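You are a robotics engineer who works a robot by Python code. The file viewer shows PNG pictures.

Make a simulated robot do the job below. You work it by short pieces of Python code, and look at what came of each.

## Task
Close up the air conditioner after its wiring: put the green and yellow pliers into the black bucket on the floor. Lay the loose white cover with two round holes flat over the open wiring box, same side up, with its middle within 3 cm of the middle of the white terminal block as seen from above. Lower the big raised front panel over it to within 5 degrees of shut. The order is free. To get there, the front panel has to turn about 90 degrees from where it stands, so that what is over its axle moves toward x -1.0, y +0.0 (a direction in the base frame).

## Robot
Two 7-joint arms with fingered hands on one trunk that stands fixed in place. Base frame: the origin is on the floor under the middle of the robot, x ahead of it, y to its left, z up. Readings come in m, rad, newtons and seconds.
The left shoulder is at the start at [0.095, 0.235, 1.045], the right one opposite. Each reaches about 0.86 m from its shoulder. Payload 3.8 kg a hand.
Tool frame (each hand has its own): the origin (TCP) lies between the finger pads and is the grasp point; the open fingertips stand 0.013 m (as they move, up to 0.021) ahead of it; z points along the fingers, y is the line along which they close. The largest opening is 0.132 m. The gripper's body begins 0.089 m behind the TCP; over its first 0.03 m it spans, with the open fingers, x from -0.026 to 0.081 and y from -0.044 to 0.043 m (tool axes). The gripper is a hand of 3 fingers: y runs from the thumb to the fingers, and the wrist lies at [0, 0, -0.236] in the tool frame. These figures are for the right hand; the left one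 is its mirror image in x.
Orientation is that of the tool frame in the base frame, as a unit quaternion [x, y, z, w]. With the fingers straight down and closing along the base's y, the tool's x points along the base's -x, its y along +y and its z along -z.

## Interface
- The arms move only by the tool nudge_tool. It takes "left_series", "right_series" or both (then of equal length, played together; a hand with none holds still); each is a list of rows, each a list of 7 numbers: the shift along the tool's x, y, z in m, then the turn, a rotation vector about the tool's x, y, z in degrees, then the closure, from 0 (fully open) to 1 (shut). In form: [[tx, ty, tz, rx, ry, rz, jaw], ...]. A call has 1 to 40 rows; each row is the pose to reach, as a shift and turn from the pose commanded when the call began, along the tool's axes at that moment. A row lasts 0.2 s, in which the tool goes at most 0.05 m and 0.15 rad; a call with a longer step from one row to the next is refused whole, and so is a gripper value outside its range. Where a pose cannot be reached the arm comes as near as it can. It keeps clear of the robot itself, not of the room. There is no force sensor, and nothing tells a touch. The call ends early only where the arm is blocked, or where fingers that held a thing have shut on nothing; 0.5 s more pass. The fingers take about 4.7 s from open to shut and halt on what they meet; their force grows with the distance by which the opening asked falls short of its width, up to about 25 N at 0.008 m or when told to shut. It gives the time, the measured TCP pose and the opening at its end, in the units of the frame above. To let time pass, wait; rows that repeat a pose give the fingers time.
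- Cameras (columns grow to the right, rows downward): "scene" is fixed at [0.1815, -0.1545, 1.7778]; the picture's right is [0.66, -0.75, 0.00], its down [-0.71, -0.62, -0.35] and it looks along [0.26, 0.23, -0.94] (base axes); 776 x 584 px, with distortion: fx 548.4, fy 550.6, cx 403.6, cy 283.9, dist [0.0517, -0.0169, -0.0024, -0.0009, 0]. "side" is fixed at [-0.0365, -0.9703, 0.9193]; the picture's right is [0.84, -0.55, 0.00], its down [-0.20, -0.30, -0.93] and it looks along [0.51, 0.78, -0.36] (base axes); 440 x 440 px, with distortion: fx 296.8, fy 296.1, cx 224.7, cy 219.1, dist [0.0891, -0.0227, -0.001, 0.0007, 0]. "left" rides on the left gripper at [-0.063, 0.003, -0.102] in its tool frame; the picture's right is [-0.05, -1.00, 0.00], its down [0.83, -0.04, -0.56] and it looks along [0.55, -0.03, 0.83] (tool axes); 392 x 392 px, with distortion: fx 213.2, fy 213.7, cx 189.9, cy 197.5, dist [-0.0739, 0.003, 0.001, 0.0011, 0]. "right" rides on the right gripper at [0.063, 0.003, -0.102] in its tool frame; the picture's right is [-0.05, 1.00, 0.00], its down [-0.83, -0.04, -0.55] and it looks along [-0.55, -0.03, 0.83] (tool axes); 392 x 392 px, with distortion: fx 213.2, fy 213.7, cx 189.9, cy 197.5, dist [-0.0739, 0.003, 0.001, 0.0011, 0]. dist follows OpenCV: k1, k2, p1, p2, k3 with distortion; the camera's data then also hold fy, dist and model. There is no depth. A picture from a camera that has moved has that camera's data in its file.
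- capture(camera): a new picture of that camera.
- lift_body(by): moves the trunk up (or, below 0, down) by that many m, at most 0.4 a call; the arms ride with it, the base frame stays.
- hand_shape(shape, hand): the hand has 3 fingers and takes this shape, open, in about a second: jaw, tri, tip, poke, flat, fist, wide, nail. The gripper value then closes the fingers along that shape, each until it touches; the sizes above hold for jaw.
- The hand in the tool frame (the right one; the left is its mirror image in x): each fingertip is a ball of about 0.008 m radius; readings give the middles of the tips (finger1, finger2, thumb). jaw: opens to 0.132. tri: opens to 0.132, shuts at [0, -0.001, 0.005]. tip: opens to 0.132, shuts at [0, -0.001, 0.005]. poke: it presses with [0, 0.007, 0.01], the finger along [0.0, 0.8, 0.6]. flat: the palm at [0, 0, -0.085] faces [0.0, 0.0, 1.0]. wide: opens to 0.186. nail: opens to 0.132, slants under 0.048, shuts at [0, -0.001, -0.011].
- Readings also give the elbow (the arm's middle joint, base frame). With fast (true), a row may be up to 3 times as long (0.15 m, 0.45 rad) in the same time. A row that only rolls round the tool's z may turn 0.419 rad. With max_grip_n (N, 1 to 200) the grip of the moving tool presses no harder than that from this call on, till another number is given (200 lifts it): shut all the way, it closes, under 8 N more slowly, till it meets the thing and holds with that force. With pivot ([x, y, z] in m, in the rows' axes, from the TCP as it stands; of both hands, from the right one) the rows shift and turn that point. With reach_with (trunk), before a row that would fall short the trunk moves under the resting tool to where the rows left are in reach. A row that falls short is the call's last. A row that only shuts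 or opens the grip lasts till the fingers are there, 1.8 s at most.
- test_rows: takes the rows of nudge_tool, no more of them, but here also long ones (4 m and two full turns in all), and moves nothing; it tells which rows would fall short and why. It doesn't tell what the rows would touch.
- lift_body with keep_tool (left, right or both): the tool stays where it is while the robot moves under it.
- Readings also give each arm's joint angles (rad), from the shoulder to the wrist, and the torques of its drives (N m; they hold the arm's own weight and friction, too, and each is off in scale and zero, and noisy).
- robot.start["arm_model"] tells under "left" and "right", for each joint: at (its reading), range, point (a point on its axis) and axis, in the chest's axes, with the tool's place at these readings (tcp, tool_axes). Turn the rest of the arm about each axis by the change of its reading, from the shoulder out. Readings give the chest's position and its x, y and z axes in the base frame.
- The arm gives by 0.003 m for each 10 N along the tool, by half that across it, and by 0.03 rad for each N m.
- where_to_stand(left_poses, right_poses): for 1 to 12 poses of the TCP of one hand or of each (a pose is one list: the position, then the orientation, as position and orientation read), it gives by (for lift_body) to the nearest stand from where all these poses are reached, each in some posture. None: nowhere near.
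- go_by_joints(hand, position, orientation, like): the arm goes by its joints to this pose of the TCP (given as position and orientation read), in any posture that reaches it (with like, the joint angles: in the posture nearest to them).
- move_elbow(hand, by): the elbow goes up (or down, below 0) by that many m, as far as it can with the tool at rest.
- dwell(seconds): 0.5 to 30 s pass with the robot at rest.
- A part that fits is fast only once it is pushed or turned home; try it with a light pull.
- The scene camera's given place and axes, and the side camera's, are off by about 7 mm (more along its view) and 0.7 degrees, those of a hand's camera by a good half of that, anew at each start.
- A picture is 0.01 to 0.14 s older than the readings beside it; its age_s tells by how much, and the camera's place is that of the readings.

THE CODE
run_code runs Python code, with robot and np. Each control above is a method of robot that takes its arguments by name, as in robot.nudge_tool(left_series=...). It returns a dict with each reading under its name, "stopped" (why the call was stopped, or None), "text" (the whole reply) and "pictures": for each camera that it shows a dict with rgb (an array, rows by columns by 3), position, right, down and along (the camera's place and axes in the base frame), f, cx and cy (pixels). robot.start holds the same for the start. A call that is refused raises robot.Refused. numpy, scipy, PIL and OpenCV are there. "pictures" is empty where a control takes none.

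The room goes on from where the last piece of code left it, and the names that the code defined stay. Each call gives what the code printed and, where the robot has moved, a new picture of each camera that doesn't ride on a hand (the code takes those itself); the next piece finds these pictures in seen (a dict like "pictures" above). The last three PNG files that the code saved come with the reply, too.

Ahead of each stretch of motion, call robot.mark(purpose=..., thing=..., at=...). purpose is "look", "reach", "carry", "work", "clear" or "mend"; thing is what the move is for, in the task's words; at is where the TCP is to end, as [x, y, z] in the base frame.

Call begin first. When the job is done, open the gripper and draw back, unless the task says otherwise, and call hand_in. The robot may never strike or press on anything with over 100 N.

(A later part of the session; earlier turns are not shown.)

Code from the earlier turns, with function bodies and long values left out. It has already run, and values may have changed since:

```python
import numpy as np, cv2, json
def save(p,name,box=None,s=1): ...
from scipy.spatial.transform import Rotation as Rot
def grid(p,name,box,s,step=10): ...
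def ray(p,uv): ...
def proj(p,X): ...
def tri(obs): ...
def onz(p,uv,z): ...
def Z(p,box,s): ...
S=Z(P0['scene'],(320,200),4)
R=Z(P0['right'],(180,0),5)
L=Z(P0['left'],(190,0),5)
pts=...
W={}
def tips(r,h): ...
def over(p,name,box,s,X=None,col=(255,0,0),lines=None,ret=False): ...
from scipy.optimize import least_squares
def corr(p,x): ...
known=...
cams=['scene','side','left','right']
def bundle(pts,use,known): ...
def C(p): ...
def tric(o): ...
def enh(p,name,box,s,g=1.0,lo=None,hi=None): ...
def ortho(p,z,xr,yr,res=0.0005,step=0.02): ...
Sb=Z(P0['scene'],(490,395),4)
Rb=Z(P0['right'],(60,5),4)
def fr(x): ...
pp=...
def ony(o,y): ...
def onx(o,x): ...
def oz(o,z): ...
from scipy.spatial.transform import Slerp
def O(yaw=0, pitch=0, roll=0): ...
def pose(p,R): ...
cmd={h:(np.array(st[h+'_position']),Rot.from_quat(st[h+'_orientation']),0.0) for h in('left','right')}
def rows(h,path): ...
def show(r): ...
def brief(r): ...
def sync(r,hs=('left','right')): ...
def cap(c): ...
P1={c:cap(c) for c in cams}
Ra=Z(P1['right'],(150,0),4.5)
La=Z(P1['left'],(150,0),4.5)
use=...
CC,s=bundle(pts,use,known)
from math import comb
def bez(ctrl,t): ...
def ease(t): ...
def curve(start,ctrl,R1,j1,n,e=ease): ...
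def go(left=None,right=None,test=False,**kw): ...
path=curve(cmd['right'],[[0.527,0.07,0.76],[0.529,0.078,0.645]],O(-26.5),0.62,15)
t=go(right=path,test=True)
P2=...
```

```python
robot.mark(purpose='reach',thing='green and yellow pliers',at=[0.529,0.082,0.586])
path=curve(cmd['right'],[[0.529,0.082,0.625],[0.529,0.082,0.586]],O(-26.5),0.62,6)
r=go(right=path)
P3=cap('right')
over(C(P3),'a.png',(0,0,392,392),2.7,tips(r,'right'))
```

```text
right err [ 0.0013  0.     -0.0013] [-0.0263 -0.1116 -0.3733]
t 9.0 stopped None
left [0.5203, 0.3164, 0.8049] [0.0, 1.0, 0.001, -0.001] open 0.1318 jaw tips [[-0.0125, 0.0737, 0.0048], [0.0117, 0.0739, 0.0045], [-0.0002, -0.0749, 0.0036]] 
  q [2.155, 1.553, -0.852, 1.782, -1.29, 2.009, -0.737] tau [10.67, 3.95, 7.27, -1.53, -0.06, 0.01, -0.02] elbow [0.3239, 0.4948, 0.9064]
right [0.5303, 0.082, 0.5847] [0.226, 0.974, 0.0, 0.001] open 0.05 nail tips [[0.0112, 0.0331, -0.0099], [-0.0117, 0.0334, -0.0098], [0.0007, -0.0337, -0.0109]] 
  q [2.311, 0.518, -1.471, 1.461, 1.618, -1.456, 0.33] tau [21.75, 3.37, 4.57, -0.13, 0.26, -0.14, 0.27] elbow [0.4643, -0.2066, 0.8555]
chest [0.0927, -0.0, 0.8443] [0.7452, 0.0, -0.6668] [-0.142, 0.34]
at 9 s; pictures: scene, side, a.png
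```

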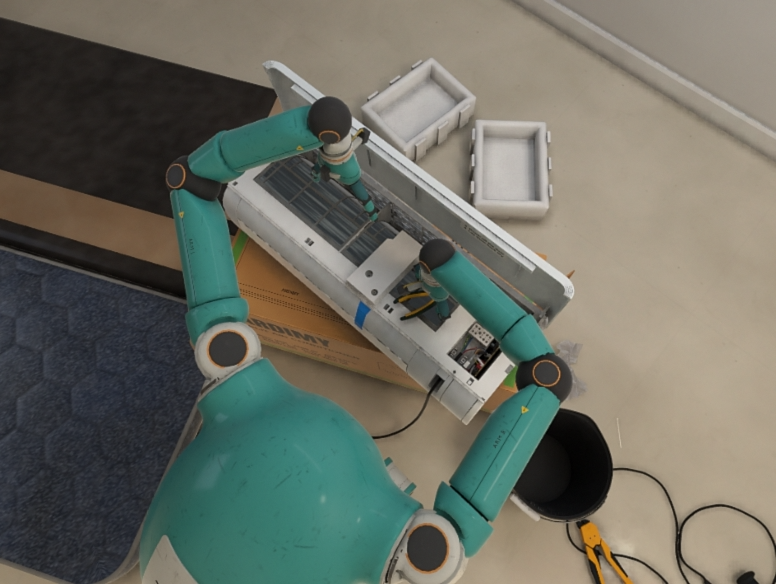

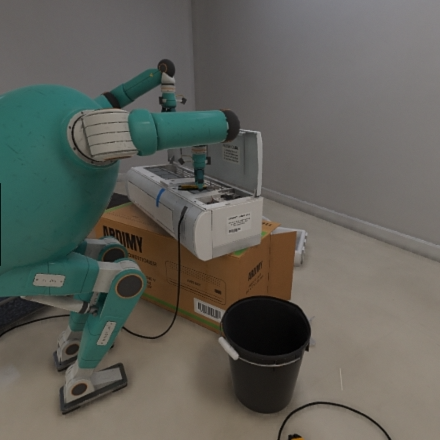

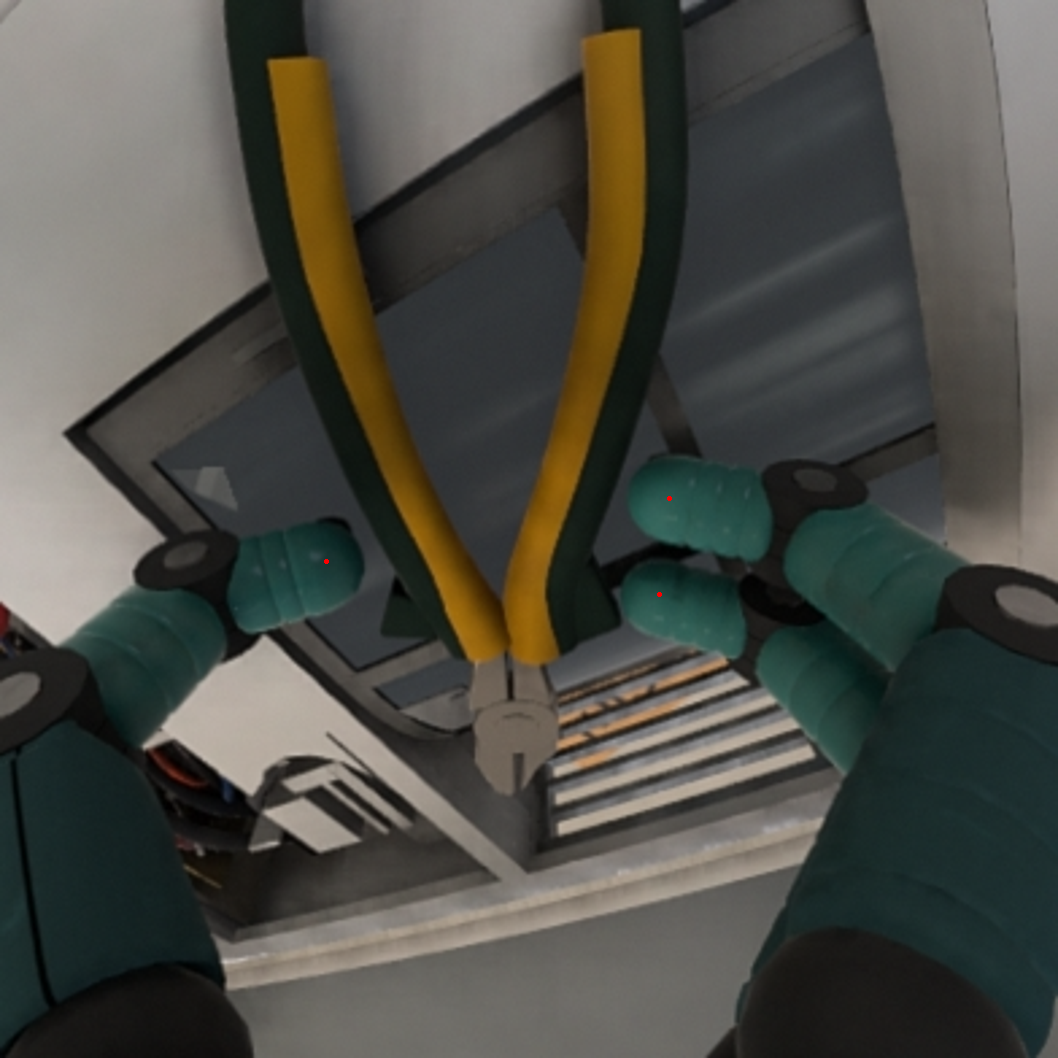

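```python
R2=Z(P2['right'],(0,0),2.7);R3=Z(P3,(0,0),2.7)
for k,o in {'guard1':[R2(430,489),R3(381,635),Ra(879,514)],'guard2':[R2(602,481),R3(620,625),La(878,436)],'mesh':[R2(272,362),R3(152,461)],'filt_nr':[R2(213,340),R3(62,432)],'fr':[R2(532,729),R3(524,870)]}.items():
    print(k,tric(o))
```

```text
guard1 (array([0.5346, 0.0489, 0.594 ]), [array([0.1, 0.5]), array([-2.2, -2.8]), array([0.4, 1.2])])
guard2 (array([0.5566, 0.0965, 0.5953]), [array([1.9, 0. ]), array([-1.2, -2.4]), array([ 1.3, -0.2])])
mesh (array([0.4819, 0.0283, 0.5843]), [array([0.2, 0.2]), array([-0.2, -0.2])])
filt_nr (array([0.4682, 0.0199, 0.5878]), [array([-0.2, -0.3]), array([0.4, 0.4])])
fr (array([0.6513, 0.0219, 0.5908]), [array([0.5, 0. ]), array([-0.6, -0.1])])
at 9 s; pictures: none, as the robot has not moved
```

```python
Rp=O(-26.5);pg=np.array([0.529,0.0815,0.5838])
r=go(right=[(pg,Rp,0.62),(pg,Rp,1.0)],max_grip_n=15)
if r['right_opening']>0.02:
    robot.mark(purpose='carry',thing='green and yellow pliers',at=[0.495,-0.396,0.04])
    r=go(right=[(pg+[0,0,dz],Rp,1.0) for dz in (0.005,0.013,0.025,0.04,0.05)])
P4=cap('right')
over(C(P4),'a.png',(0,0,392,392),2.7,tips(r,'right'))
save(cap('side'),'b.png',(140,110,280,220),7)
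```

```text
right err [ 0.0012  0.0006 -0.0011] [-0.0263 -0.1116 -0.3733]
t 11.2 stopped None
left [0.5203, 0.3164, 0.8049] [0.0, 1.0, 0.001, -0.001] open 0.1318 jaw tips [[-0.0125, 0.0737, 0.0048], [0.0117, 0.0739, 0.0045], [-0.0002, -0.0749, 0.0036]] 
  q [2.155, 1.553, -0.852, 1.782, -1.29, 2.009, -0.737] tau [11.36, 3.75, 6.94, -2.07, -0.03, 0.01, 0.03] elbow [0.3239, 0.4948, 0.9064]
right [0.5302, 0.0821, 0.5827] [0.226, 0.974, 0.0, 0.001] open 0.0359 nail tips [[0.0124, 0.0263, -0.0124], [-0.0124, 0.0233, -0.012], [-0.0001, -0.0259, -0.0126]] 
  q [2.307, 0.518, -1.473, 1.461, 1.614, -1.452, 0.332] tau [22.33, 2.4, 4.7, -0.52, 0.65, -0.2, 0.2] elbow [0.4607, -0.2063, 0.8535]
chest [0.0927, -0.0, 0.8442] [0.7452, 0.0, -0.6669] [-0.142, 0.34]
right err [ 0.0008  0.0008 -0.0005] [ 0.0853 -0.1378 -0.3733]
t 12.7 stopped None
left [0.5205, 0.3165, 0.8047] [0.0, 1.0, 0.001, -0.001] open 0.1318 jaw tips [[-0.0125, 0.0737, 0.0048], [0.0117, 0.0739, 0.0045], [-0.0002, -0.0749, 0.0036]] 
  q [2.155, 1.553, -0.852, 1.782, -1.29, 2.009, -0.737] tau [10.66, 3.74, 7.07, -1.65, -0.02, 0.02, -0.02] elbow [0.3239, 0.4948, 0.9064]
right [0.5298, 0.0823, 0.6333] [0.226, 0.974, -0.001, 0.001] open 0.0342 nail tips [[0.0121, 0.0275, -0.0109], [-0.0124, 0.0233, -0.0113], [-0.0001, -0.0265, -0.0117]] 
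  q [2.372, 0.534, -1.414, 1.463, 1.67, -1.534, 0.33] tau [25.06, 4.11, 5.32, -0.61, 0.34, -0.21, 0.24] elbow [0.4613, -0.208, 0.8761]
chest [0.0929, 0.0001, 0.8442] [0.745, -0.0001, -0.667] [-0.142, 0.34]
at 13 s; pictures: scene, side, a.png, b.png
```

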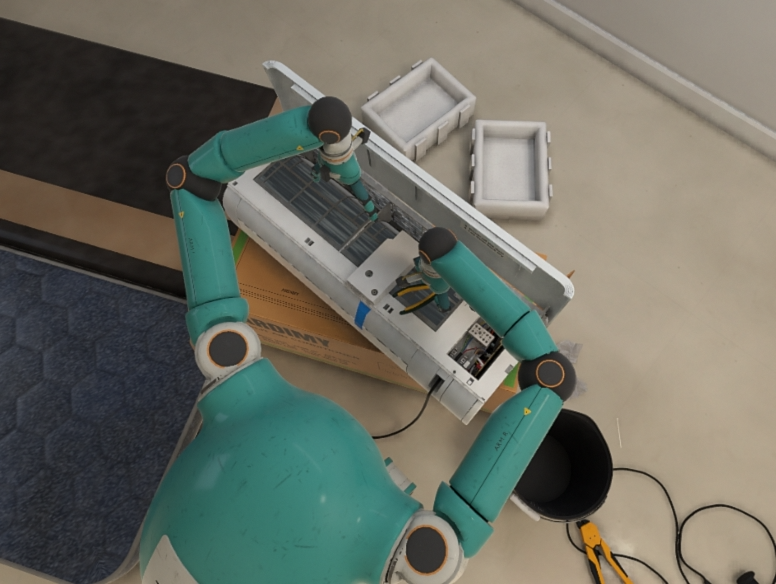

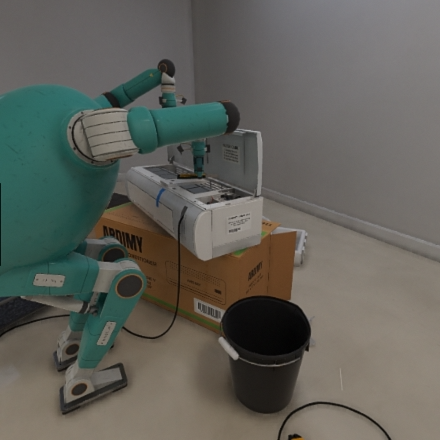

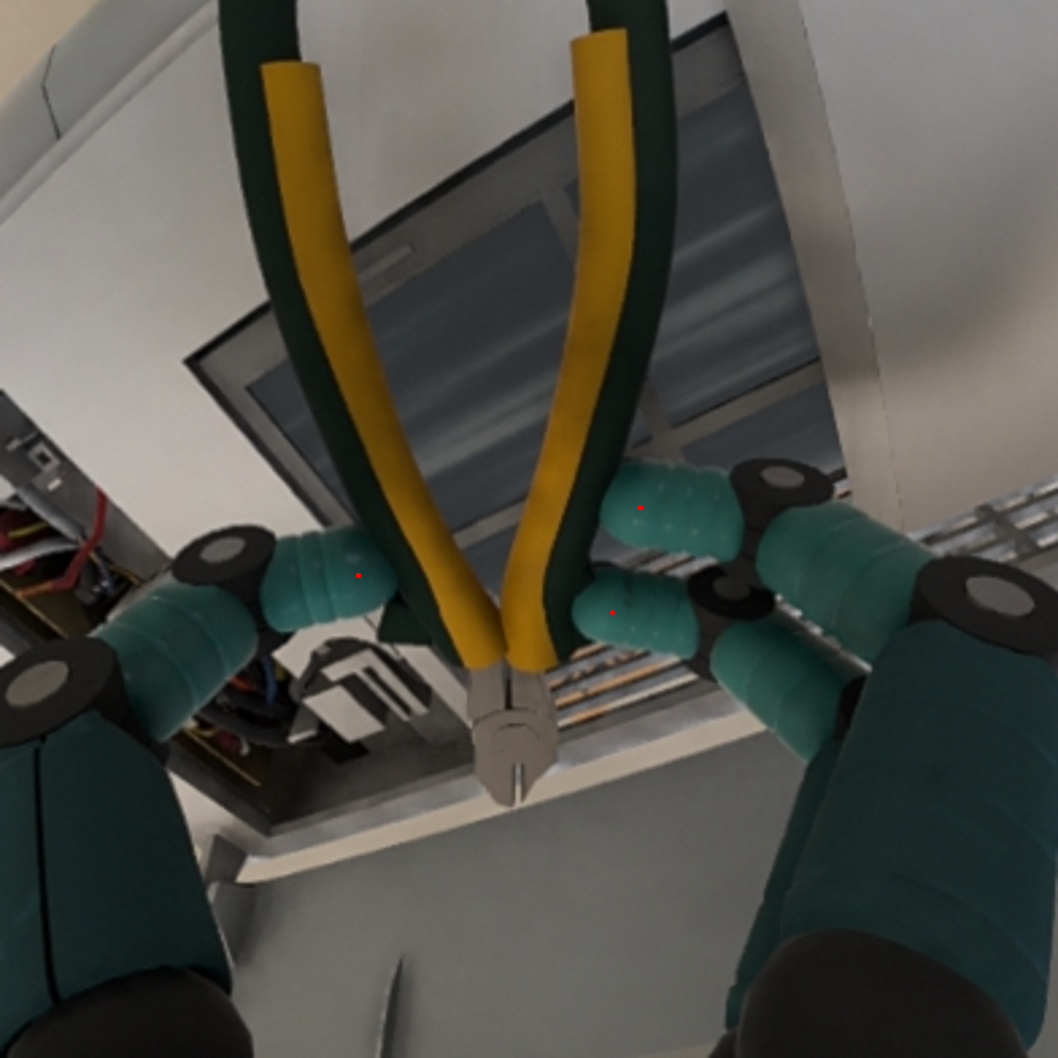

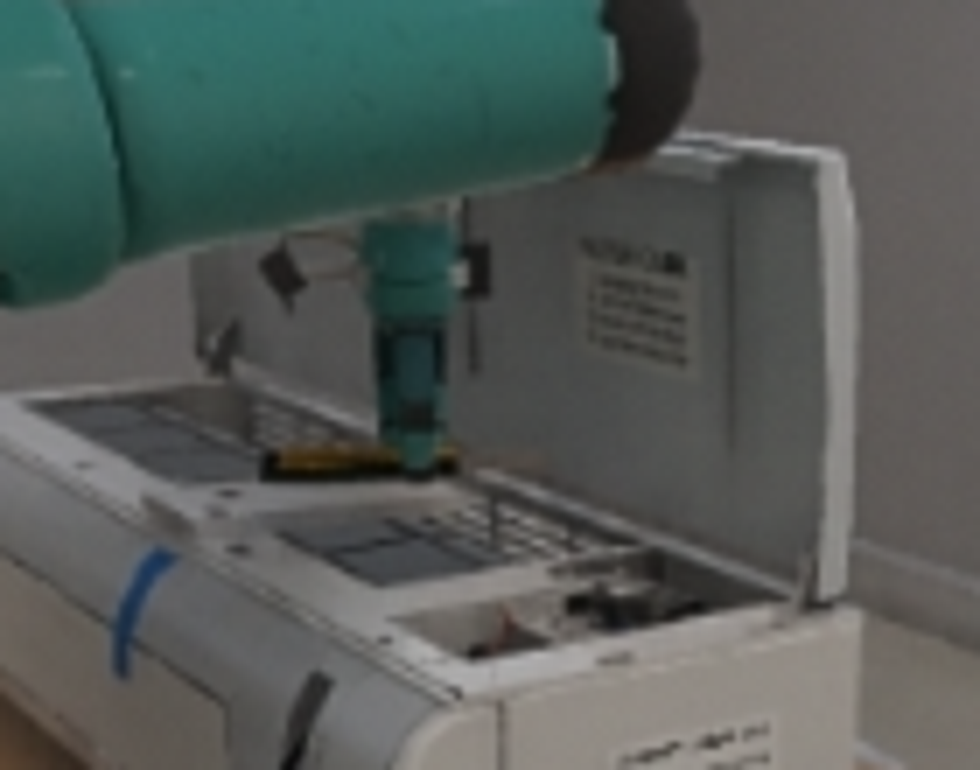

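```python
s=least_squares(fr,[0.4,-0.35,0.27,0.13]);print(s.x);bk=s.x
ax=np.array([0.895,-0.447,0]);pb=np.array([bk[0],bk[1],0])+0.008*ax
path=curve(cmd['right'],[[0.50,-0.15,0.70],[pb[0],pb[1]-0.02,0.76],pb+[0,0,0.40]],Rp,1.0,24)
print(np.array([p[0] for p in path]))
t=go(right=path+[(pb+[0,0,z],Rp,1.0) for z in (0.3,0.2,0.15,0.12,0.10,0.06,0.02)],test=True)
```

```text
[ 0.4925 -0.4002  0.2643  0.1378]
[[ 0.5286  0.0787  0.6346]
 [ 0.5276  0.0703  0.637 ]
 [ 0.526   0.0564  0.6409]
 [ 0.5238  0.0373  0.6462]
 [ 0.5213  0.0131  0.6525]
 [ 0.5186 -0.0156  0.6597]
 [ 0.5157 -0.0486  0.6672]
 [ 0.5129 -0.0853  0.6742]
 [ 0.5101 -0.1253  0.6801]
 [ 0.5076 -0.1678  0.6835]
 [ 0.5053 -0.212   0.683 ]
 [ 0.5034 -0.2565  0.6765]
 [ 0.502  -0.2989  0.6618]
 [ 0.5009 -0.3358  0.6376]
 [ 0.5003 -0.3639  0.6056]
 [ 0.5    -0.3828  0.5699]
 [ 0.4998 -0.3943  0.5342]
 [ 0.4997 -0.4006  0.5009]
 [ 0.4997 -0.4037  0.4713]
 [ 0.4997 -0.4047  0.4462]
 [ 0.4997 -0.4048  0.4262]
 [ 0.4997 -0.4043  0.4117]
 [ 0.4997 -0.4039  0.4029]
 [ 0.4997 -0.4038  0.4   ]]
right hand would fall short: row 29, 30, 31 (row 29: the arm is stretched; short by 0.02 m and 0.0 rad; the last pose is in reach with the trunk moved by -0.1 m; with reach_with the robot looks for a place from which the rows are in reach)
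right fingertips at the last pose, as now bent (base frame): [[0.503, -0.374, 0.029], [0.522, -0.388, 0.029], [0.49, -0.427, 0.03]]
at 13 s; pictures: scene, side
```

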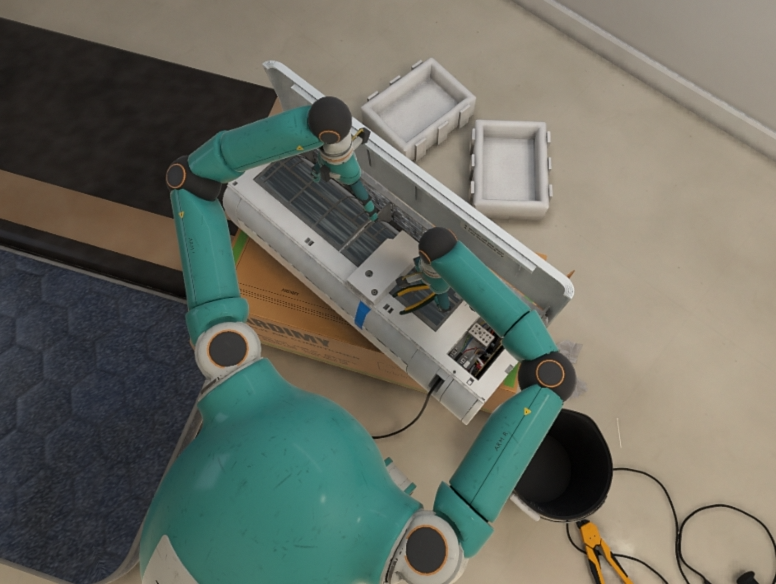

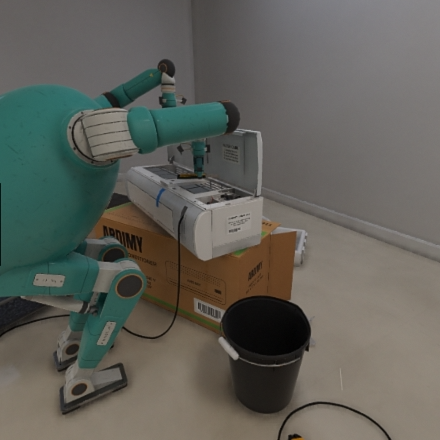

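```python
robot.mark(purpose='carry',thing='green and yellow pliers',at=[0.4997,-0.404,0.02])
path=curve(cmd['right'],[[0.50,-0.15,0.68],[pb[0],pb[1]-0.01,0.73],pb+[0,0,0.43]],Rp,1.0,23)
r=go(right=path)
P5=cap('right')
th=np.linspace(0,2*np.pi,60)
circ=lambda rr,z:np.stack([bk[0]+rr*np.cos(th),bk[1]+rr*np.sin(th),np.full(60,z)],1)
over(C(P5),'a.png',(0,0,392,392),2.7,tips(r,'right'),lines=[circ(bk[3],bk[2]),circ(0.10,0.008)])
```

```text
right err [ 0.0025 -0.0004 -0.0033] [ 0.0853 -0.1378 -0.3733]
t 17.7 stopped None
left [0.5205, 0.3164, 0.8048] [0.0, 1.0, 0.001, -0.001] open 0.1318 jaw tips [[-0.0125, 0.0737, 0.0048], [0.0117, 0.0739, 0.0045], [-0.0002, -0.0749, 0.0036]] 
  q [2.157, 1.553, -0.85, 1.782, -1.288, 2.011, -0.735] tau [10.4, 3.84, 6.45, -1.57, 0.0, 0.03, -0.04] elbow [0.319, 0.4953, 0.9066]
right [0.5022, -0.4042, 0.4267] [0.226, 0.974, -0.001, 0.001] open 0.034 nail tips [[0.0121, 0.0275, -0.0109], [-0.0124, 0.0233, -0.0113], [-0.0001, -0.0265, -0.0117]] 
  q [1.787, 1.609, -1.644, 1.787, 1.51, -0.925, -0.476] tau [13.03, 8.34, 4.73, -0.45, 0.18, -0.09, 0.24] elbow [0.2927, -0.5191, 0.8465]
chest [0.0931, -0.0001, 0.8435] [0.7445, 0.0001, -0.6676] [-0.142, 0.34]
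at 18 s; pictures: scene, side, a.png
```

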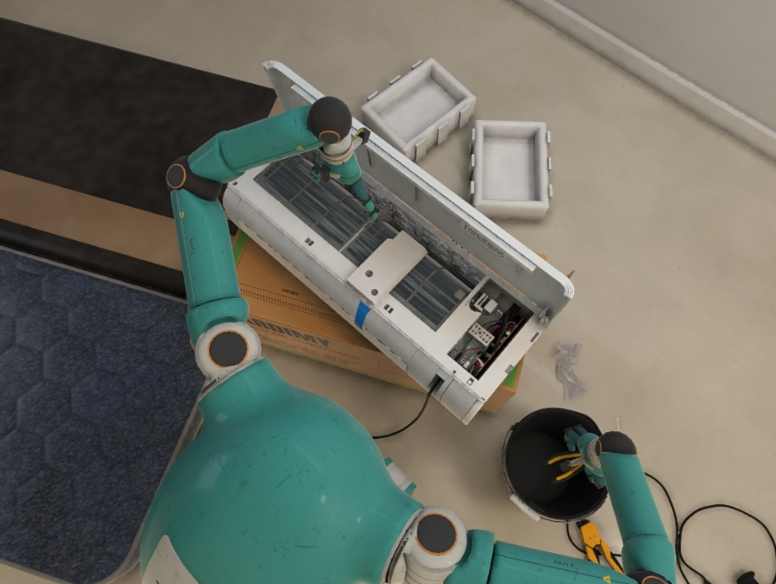

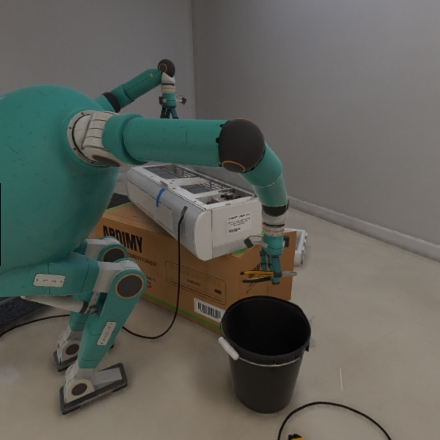

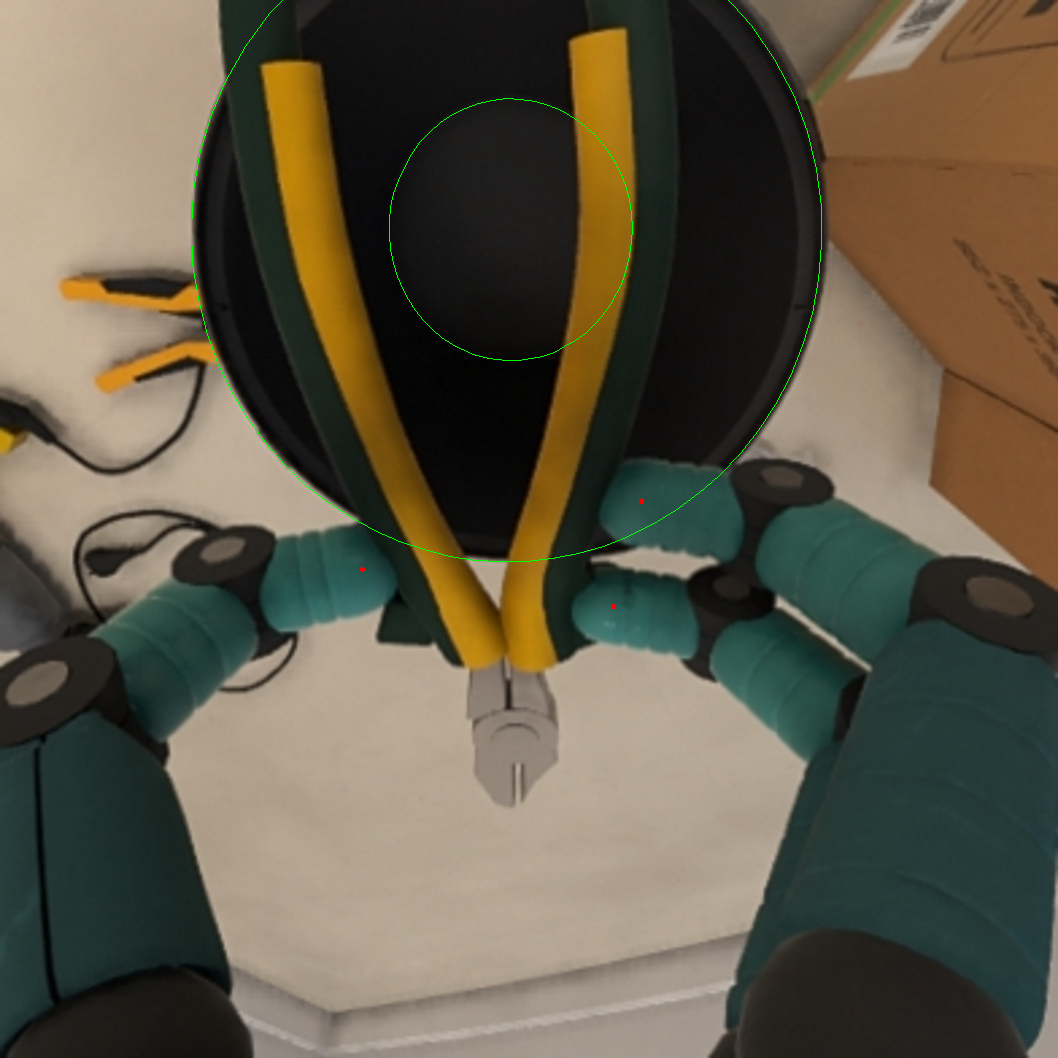

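```python
r=robot.lift_body(by=-0.1);brief(r);sync(r)
P6=cap('right')
over(C(P6),'a.png',(0,0,392,392),2.7,tips(r,'right'),lines=[circ(bk[3],bk[2]),circ(0.10,0.008)])
enh(P6,'b.png',(60,0,330,220),4,0.7,0,60)
t=go(right=[(pb+[0,0,z],Rp,1.0) for z in (0.3,0.2,0.15,0.12,0.10,0.06,0.03,0.02,0.01)],test=True)
```

```text
t 19.5 stopped None
left [0.5191, 0.3175, 0.7054] [0.0, 1.0, 0.001, 0.001] open 0.1318 jaw tips [[-0.0125, 0.0737, 0.0048], [0.0117, 0.0739, 0.0045], [-0.0002, -0.0749, 0.0036]] 
  q [2.302, 1.649, -0.881, 1.89, -1.215, 2.007, -0.677] tau [9.26, 3.09, 6.19, -1.57, -0.1, -0.04, 0.0] elbow [0.3316, 0.5069, 0.8061]
right [0.5, -0.4045, 0.3289] [0.228, 0.974, 0.001, -0.001] open 0.034 nail tips [[0.0121, 0.0275, -0.0109], [-0.0123, 0.0217, -0.0111], [-0.0004, -0.0272, -0.0116]] 
  q [1.178, 1.663, -0.834, 1.895, 1.407, -1.087, -0.461] tau [10.72, 13.19, 4.83, 0.24, 0.12, -0.11, 0.22] elbow [0.276, -0.542, 0.7072]
chest [0.1243, -0.0003, 0.7397] [0.6793, 0.0, -0.7339] [-0.042, 0.44]
every row is in reach
right fingertips at the last pose, as now bent (base frame): [[0.503, -0.374, 0.02], [0.522, -0.389, 0.02], [0.489, -0.428, 0.021]]
at 20 s; pictures: scene, side, a.png, b.png
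```

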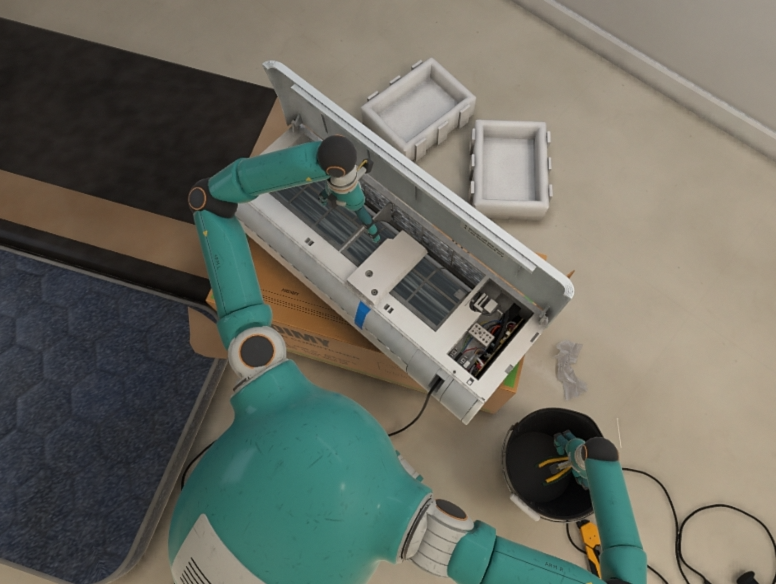

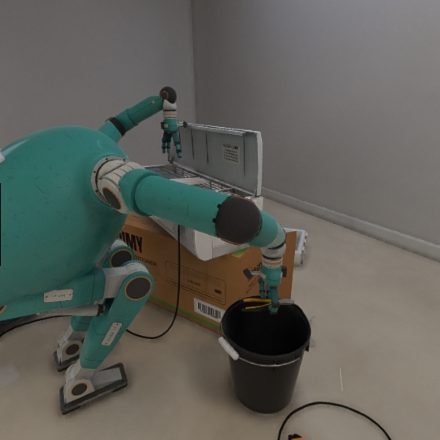

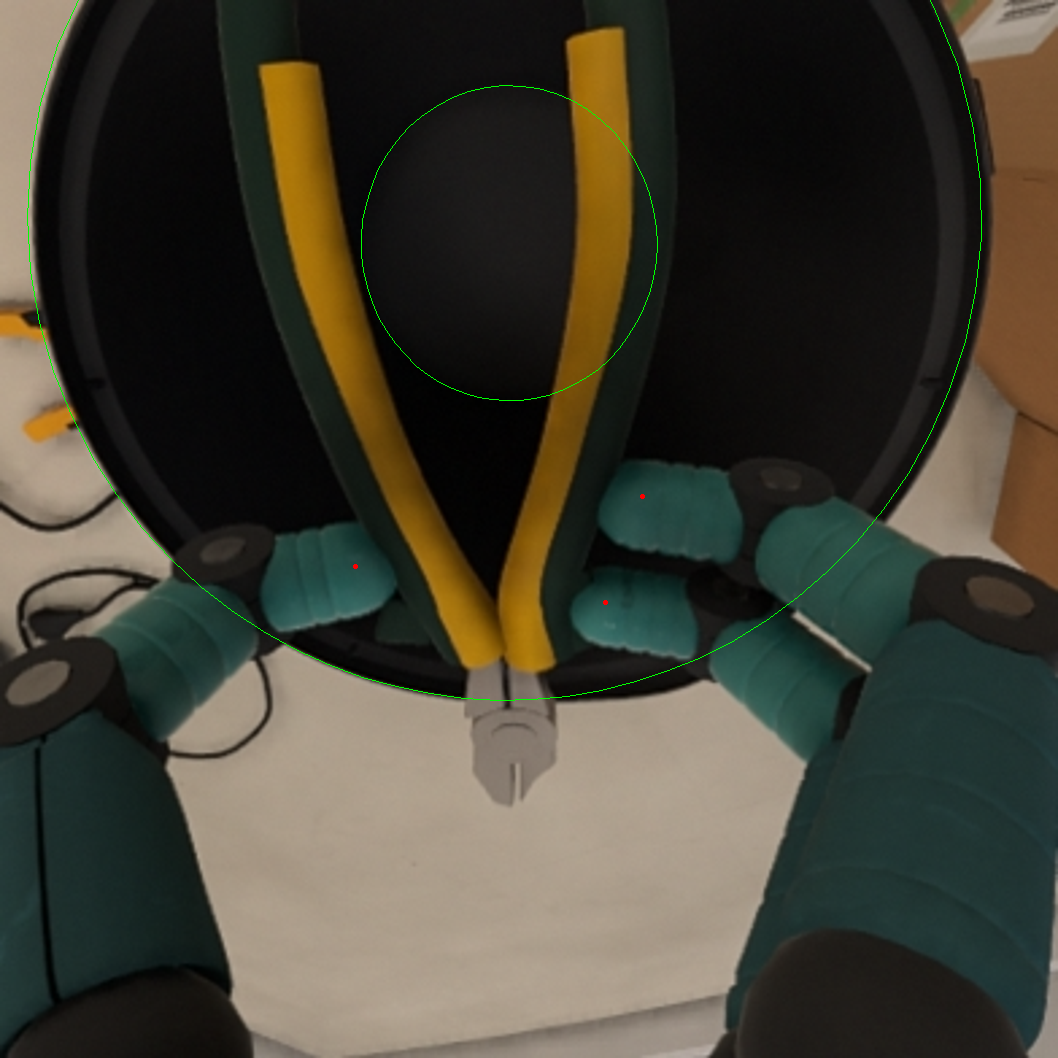

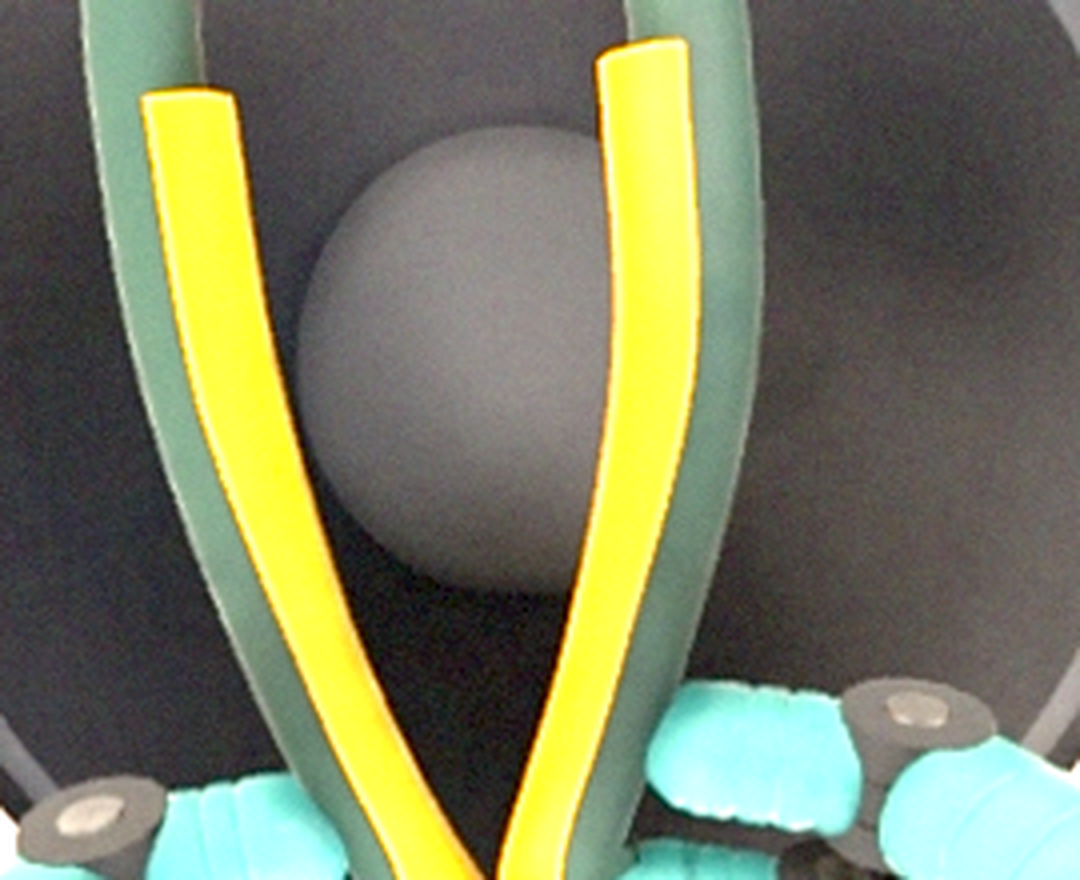

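```python
R6=Z(P6,(60,0),4)
bot=[Sb(325,290),Sb(180,147),Sb(190,432),Rb(232,785-520),Rb(330,688-520),Rb(330,885-520),R6(520,124),R6(298,350),R6(520,593),R6(370,185),R6(380,545)]
def fb(x): return [np.linalg.norm(onz(C(p),uv,x[2])[:2]-x[:2])-x[3] for p,uv in bot]
s=least_squares(fb,[0.49,-0.4,0.01,0.1]);print(s.x,s.fun)
pb=np.array([s.x[0],s.x[1],0])+0.007*ax;print(pb)
path=curve(cmd['right'],[pb+[0,0,0.25],pb+[0,0,0.08]],Rp,1.0,10)
r=go(right=path)
P7=cap('right')
enh(P7,'b.png',(0,0,392,392),2.7,0.7,0,70)
```

```text
[ 0.4939 -0.4042 -0.0152  0.1044] [ 0.0007 -0.0017  0.0012  0.001  -0.0009  0.0004  0.0023 -0.0027  0.0005
 -0.0006 -0.0005]
[ 0.5001 -0.4073  0.    ]
right err [-0.0004 -0.0001 -0.0013] [-0.1115  0.0263  0.2107]
t 21.9 stopped None
left [0.5192, 0.3172, 0.7049] [0.0, 1.0, 0.0, 0.0] open 0.1318 jaw tips [[-0.0125, 0.0737, 0.0048], [0.0117, 0.0739, 0.0045], [-0.0002, -0.0749, 0.0036]] 
  q [2.304, 1.648, -0.88, 1.888, -1.211, 2.009, -0.677] tau [9.72, 3.59, 6.84, -2.38, -0.04, 0.0, -0.01] elbow [0.3308, 0.5058, 0.808]
right [0.4997, -0.4074, 0.0787] [0.231, 0.973, 0.001, 0.0] open 0.0337 nail tips [[0.0121, 0.0275, -0.0109], [-0.0123, 0.0217, -0.0111], [-0.0004, -0.0272, -0.0116]] 
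  q [1.141, 1.066, -1.005, 1.14, 1.185, -0.801, -0.705] tau [11.01, 12.41, 3.56, 2.29, 0.16, -0.08, 0.28] elbow [0.2986, -0.4628, 0.5331]
chest [0.1239, -0.0003, 0.7395] [0.6787, 0.0001, -0.7344] [-0.042, 0.44]
at 22 s; pictures: scene, side, b.png
```

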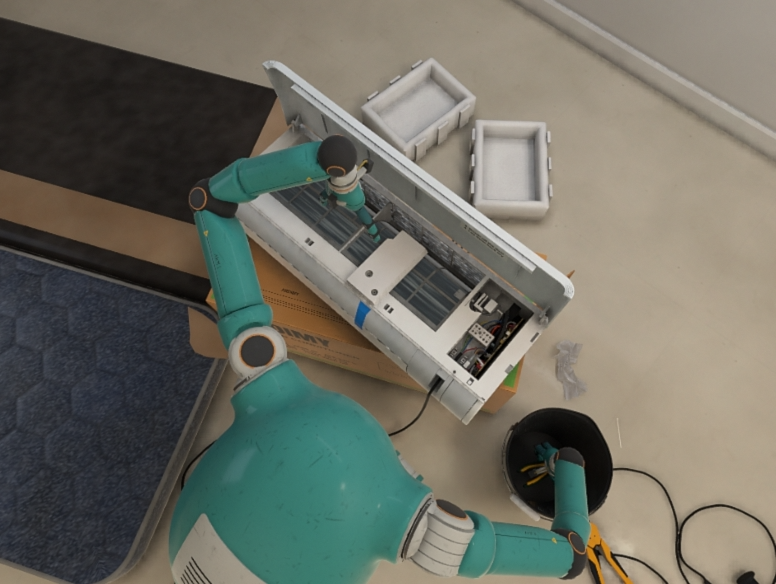

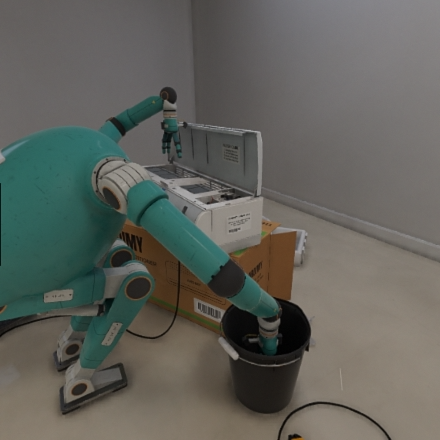

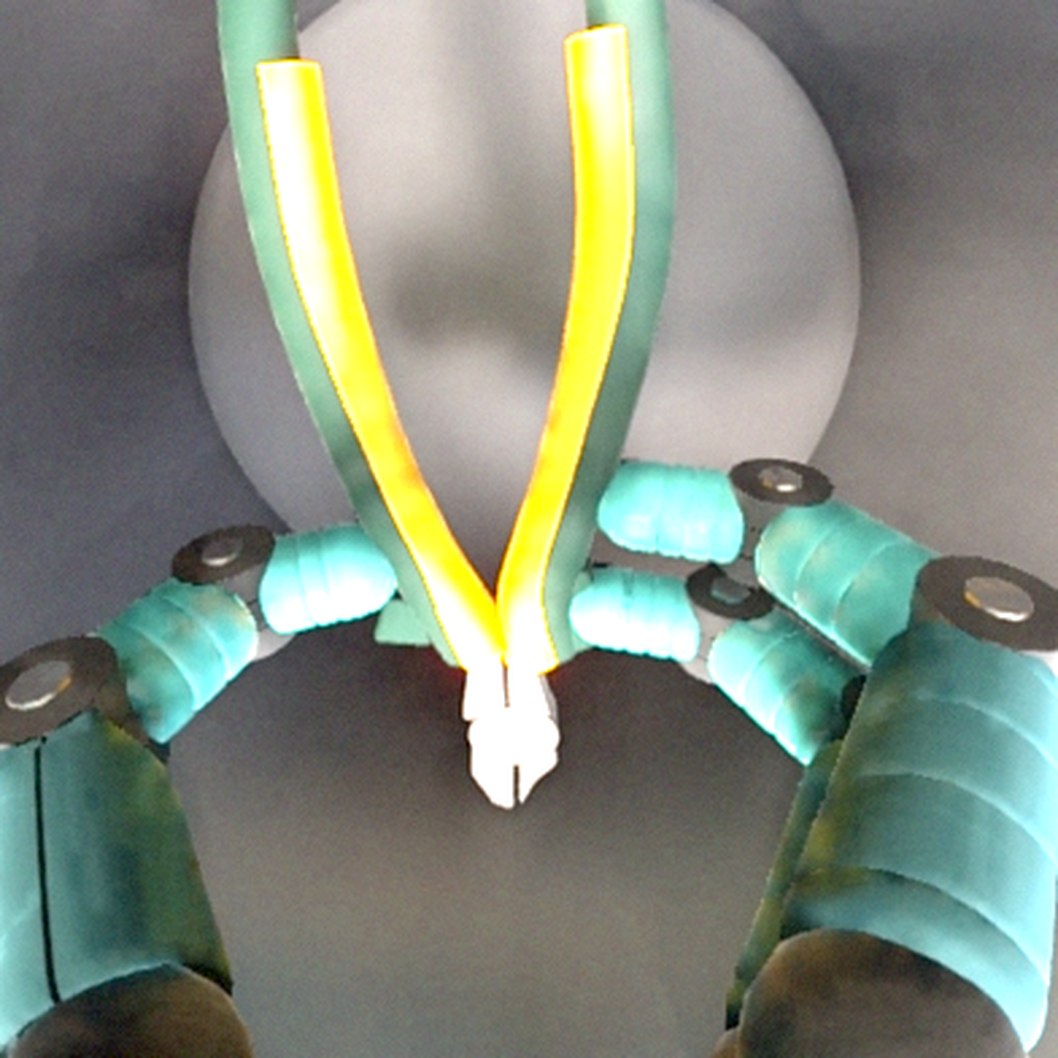

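```python
R7=Z(P7,(0,0),2.7)
bot=[R6(520,124),R6(298,350),R6(520,593),R6(370,185),R6(380,545),R7(188,300),R7(861,285),R7(815,478),R7(285,525),R7(345,3),R7(690,3),R7(220,145),R7(800,110)]
s=least_squares(fb,[0.49,-0.4,0.01,0.1]);print(s.x,s.fun)
```

```text
[ 0.4937 -0.3988  0.013   0.0989] [ 0.0019  0.0008 -0.0017  0.0017  0.0006 -0.0004 -0.0006  0.0038 -0.0013
 -0.     -0.0019 -0.0002 -0.0026]
at 22 s; pictures: none, as the robot has not moved
```

```python
pb=np.array([0.499,-0.402,0])
robot.mark(purpose='carry',thing='green and yellow pliers',at=[0.499,-0.402,0.011])
path=curve(cmd['right'],[pb+[0,0,0.05],pb+[0,0,0.011]],Rp,1.0,6)
r=go(right=path)
robot.mark(purpose='clear',thing='green and yellow pliers',at=[0.499,-0.402,0.40])
r=go(right=[(cmd['right'][0],cmd['right'][1],0.54)])
P8=cap('right')
enh(P8,'b.png',(0,0,392,392),2.7,0.7,0,140)
```

```text
right err [ 0.0016  0.0008 -0.0011] [0.     0.     0.3221]
t 23.5 stopped None
left [0.5192, 0.3172, 0.7049] [0.0, 1.0, 0.0, 0.0] open 0.1318 jaw tips [[-0.0125, 0.0737, 0.0048], [0.0117, 0.0739, 0.0045], [-0.0002, -0.0749, 0.0036]] 
  q [2.304, 1.648, -0.88, 1.888, -1.211, 2.009, -0.677] tau [9.74, 3.68, 6.24, -1.97, -0.05, 0.0, 0.01] elbow [0.3308, 0.5058, 0.808]
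right [0.5006, -0.4012, 0.0099] [0.232, 0.973, 0.0, 0.0] open 0.0337 nail tips [[0.0121, 0.0275, -0.0109], [-0.0123, 0.0217, -0.0111], [-0.0004, -0.0272, -0.0116]] 
  q [1.192, 0.799, -0.983, 0.672, 1.279, -0.702, -0.997] tau [12.67, 10.56, 2.39, 1.31, 0.12, -0.06, 0.29] elbow [0.3167, -0.3945, 0.4812]
chest [0.1239, -0.0003, 0.7395] [0.6787, 0.0, -0.7344] [-0.042, 0.44]
right err [ 0.0014 -0.0006  0.0005] [0.0263 0.1115 0.3221]
t 24.9 stopped None
left [0.5191, 0.3173, 0.7049] [-0.001, 1.0, 0.0, -0.001] open 0.1318 jaw tips [[-0.0125, 0.0737, 0.0048], [0.0117, 0.0739, 0.0045], [-0.0002, -0.0749, 0.0036]] 
  q [2.304, 1.648, -0.88, 1.888, -1.211, 2.009, -0.677] tau [9.16, 3.02, 6.97, -1.85, -0.07, 0.03, -0.01] elbow [0.3308, 0.5058, 0.808]
right [0.5004, -0.4026, 0.0115] [0.232, 0.973, 0.0, -0.001] open 0.0599 nail tips [[0.0125, 0.038, -0.0027], [-0.0113, 0.0381, -0.0009], [0.0, -0.0388, -0.0035]] 
  q [1.192, 0.803, -0.984, 0.679, 1.278, -0.703, -0.991] tau [11.85, 9.67, 2.47, 0.39, 0.17, -0.14, 0.23] elbow [0.3135, -0.3936, 0.4787]
chest [0.1238, -0.0002, 0.7395] [0.6788, 0.0, -0.7343] [-0.042, 0.44]
at 25 s; pictures: scene, side, b.png
```

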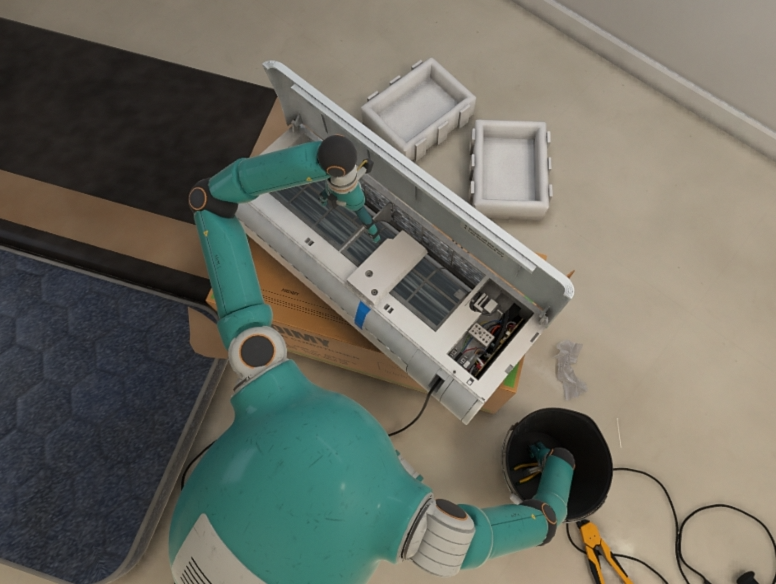

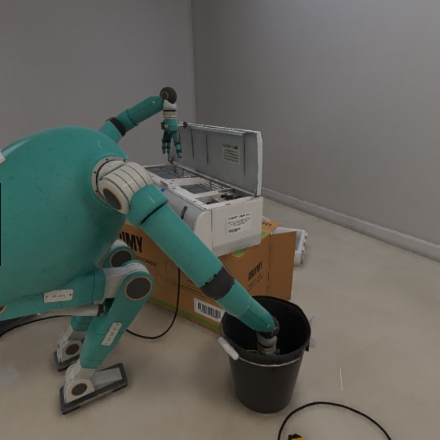

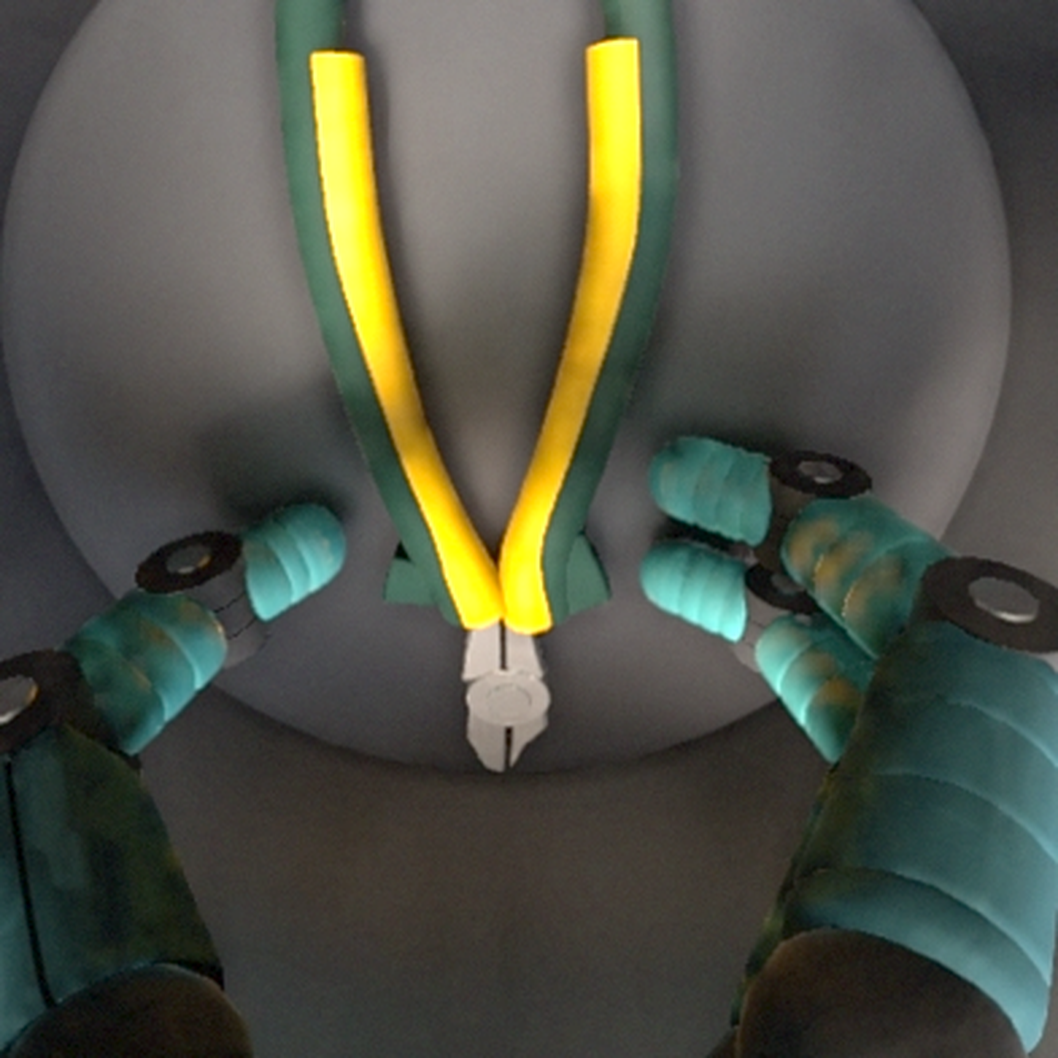

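```python
P9=cap('left')
save(P9,'a.png',(190,20,392,260),4.4)
ortho(P9,0.599,(0.41,0.63),(0.12,0.36),res=0.00024).save('b.png')
t=go(left=[([0.515,0.212,0.64],O(0),0.1),([0.515,0.212,0.598],O(0),0.1),([0.515,0.212,0.63],O(0),0.1),([0.53,0.1,0.63],O(-4),0.1),([0.53,0.0,0.63],O(-8),0.1),([0.53,-0.065,0.63],O(-8),0.1),([0.53,-0.065,0.60],O(-8),0.1)],test=True)
```

```text
every row is in reach
left fingertips at the last pose, as now bent (base frame): [[0.553, 0.006, 0.595], [0.529, 0.009, 0.595], [0.52, -0.14, 0.597]]
at 25 s; pictures: scene, side, a.png, b.png
```

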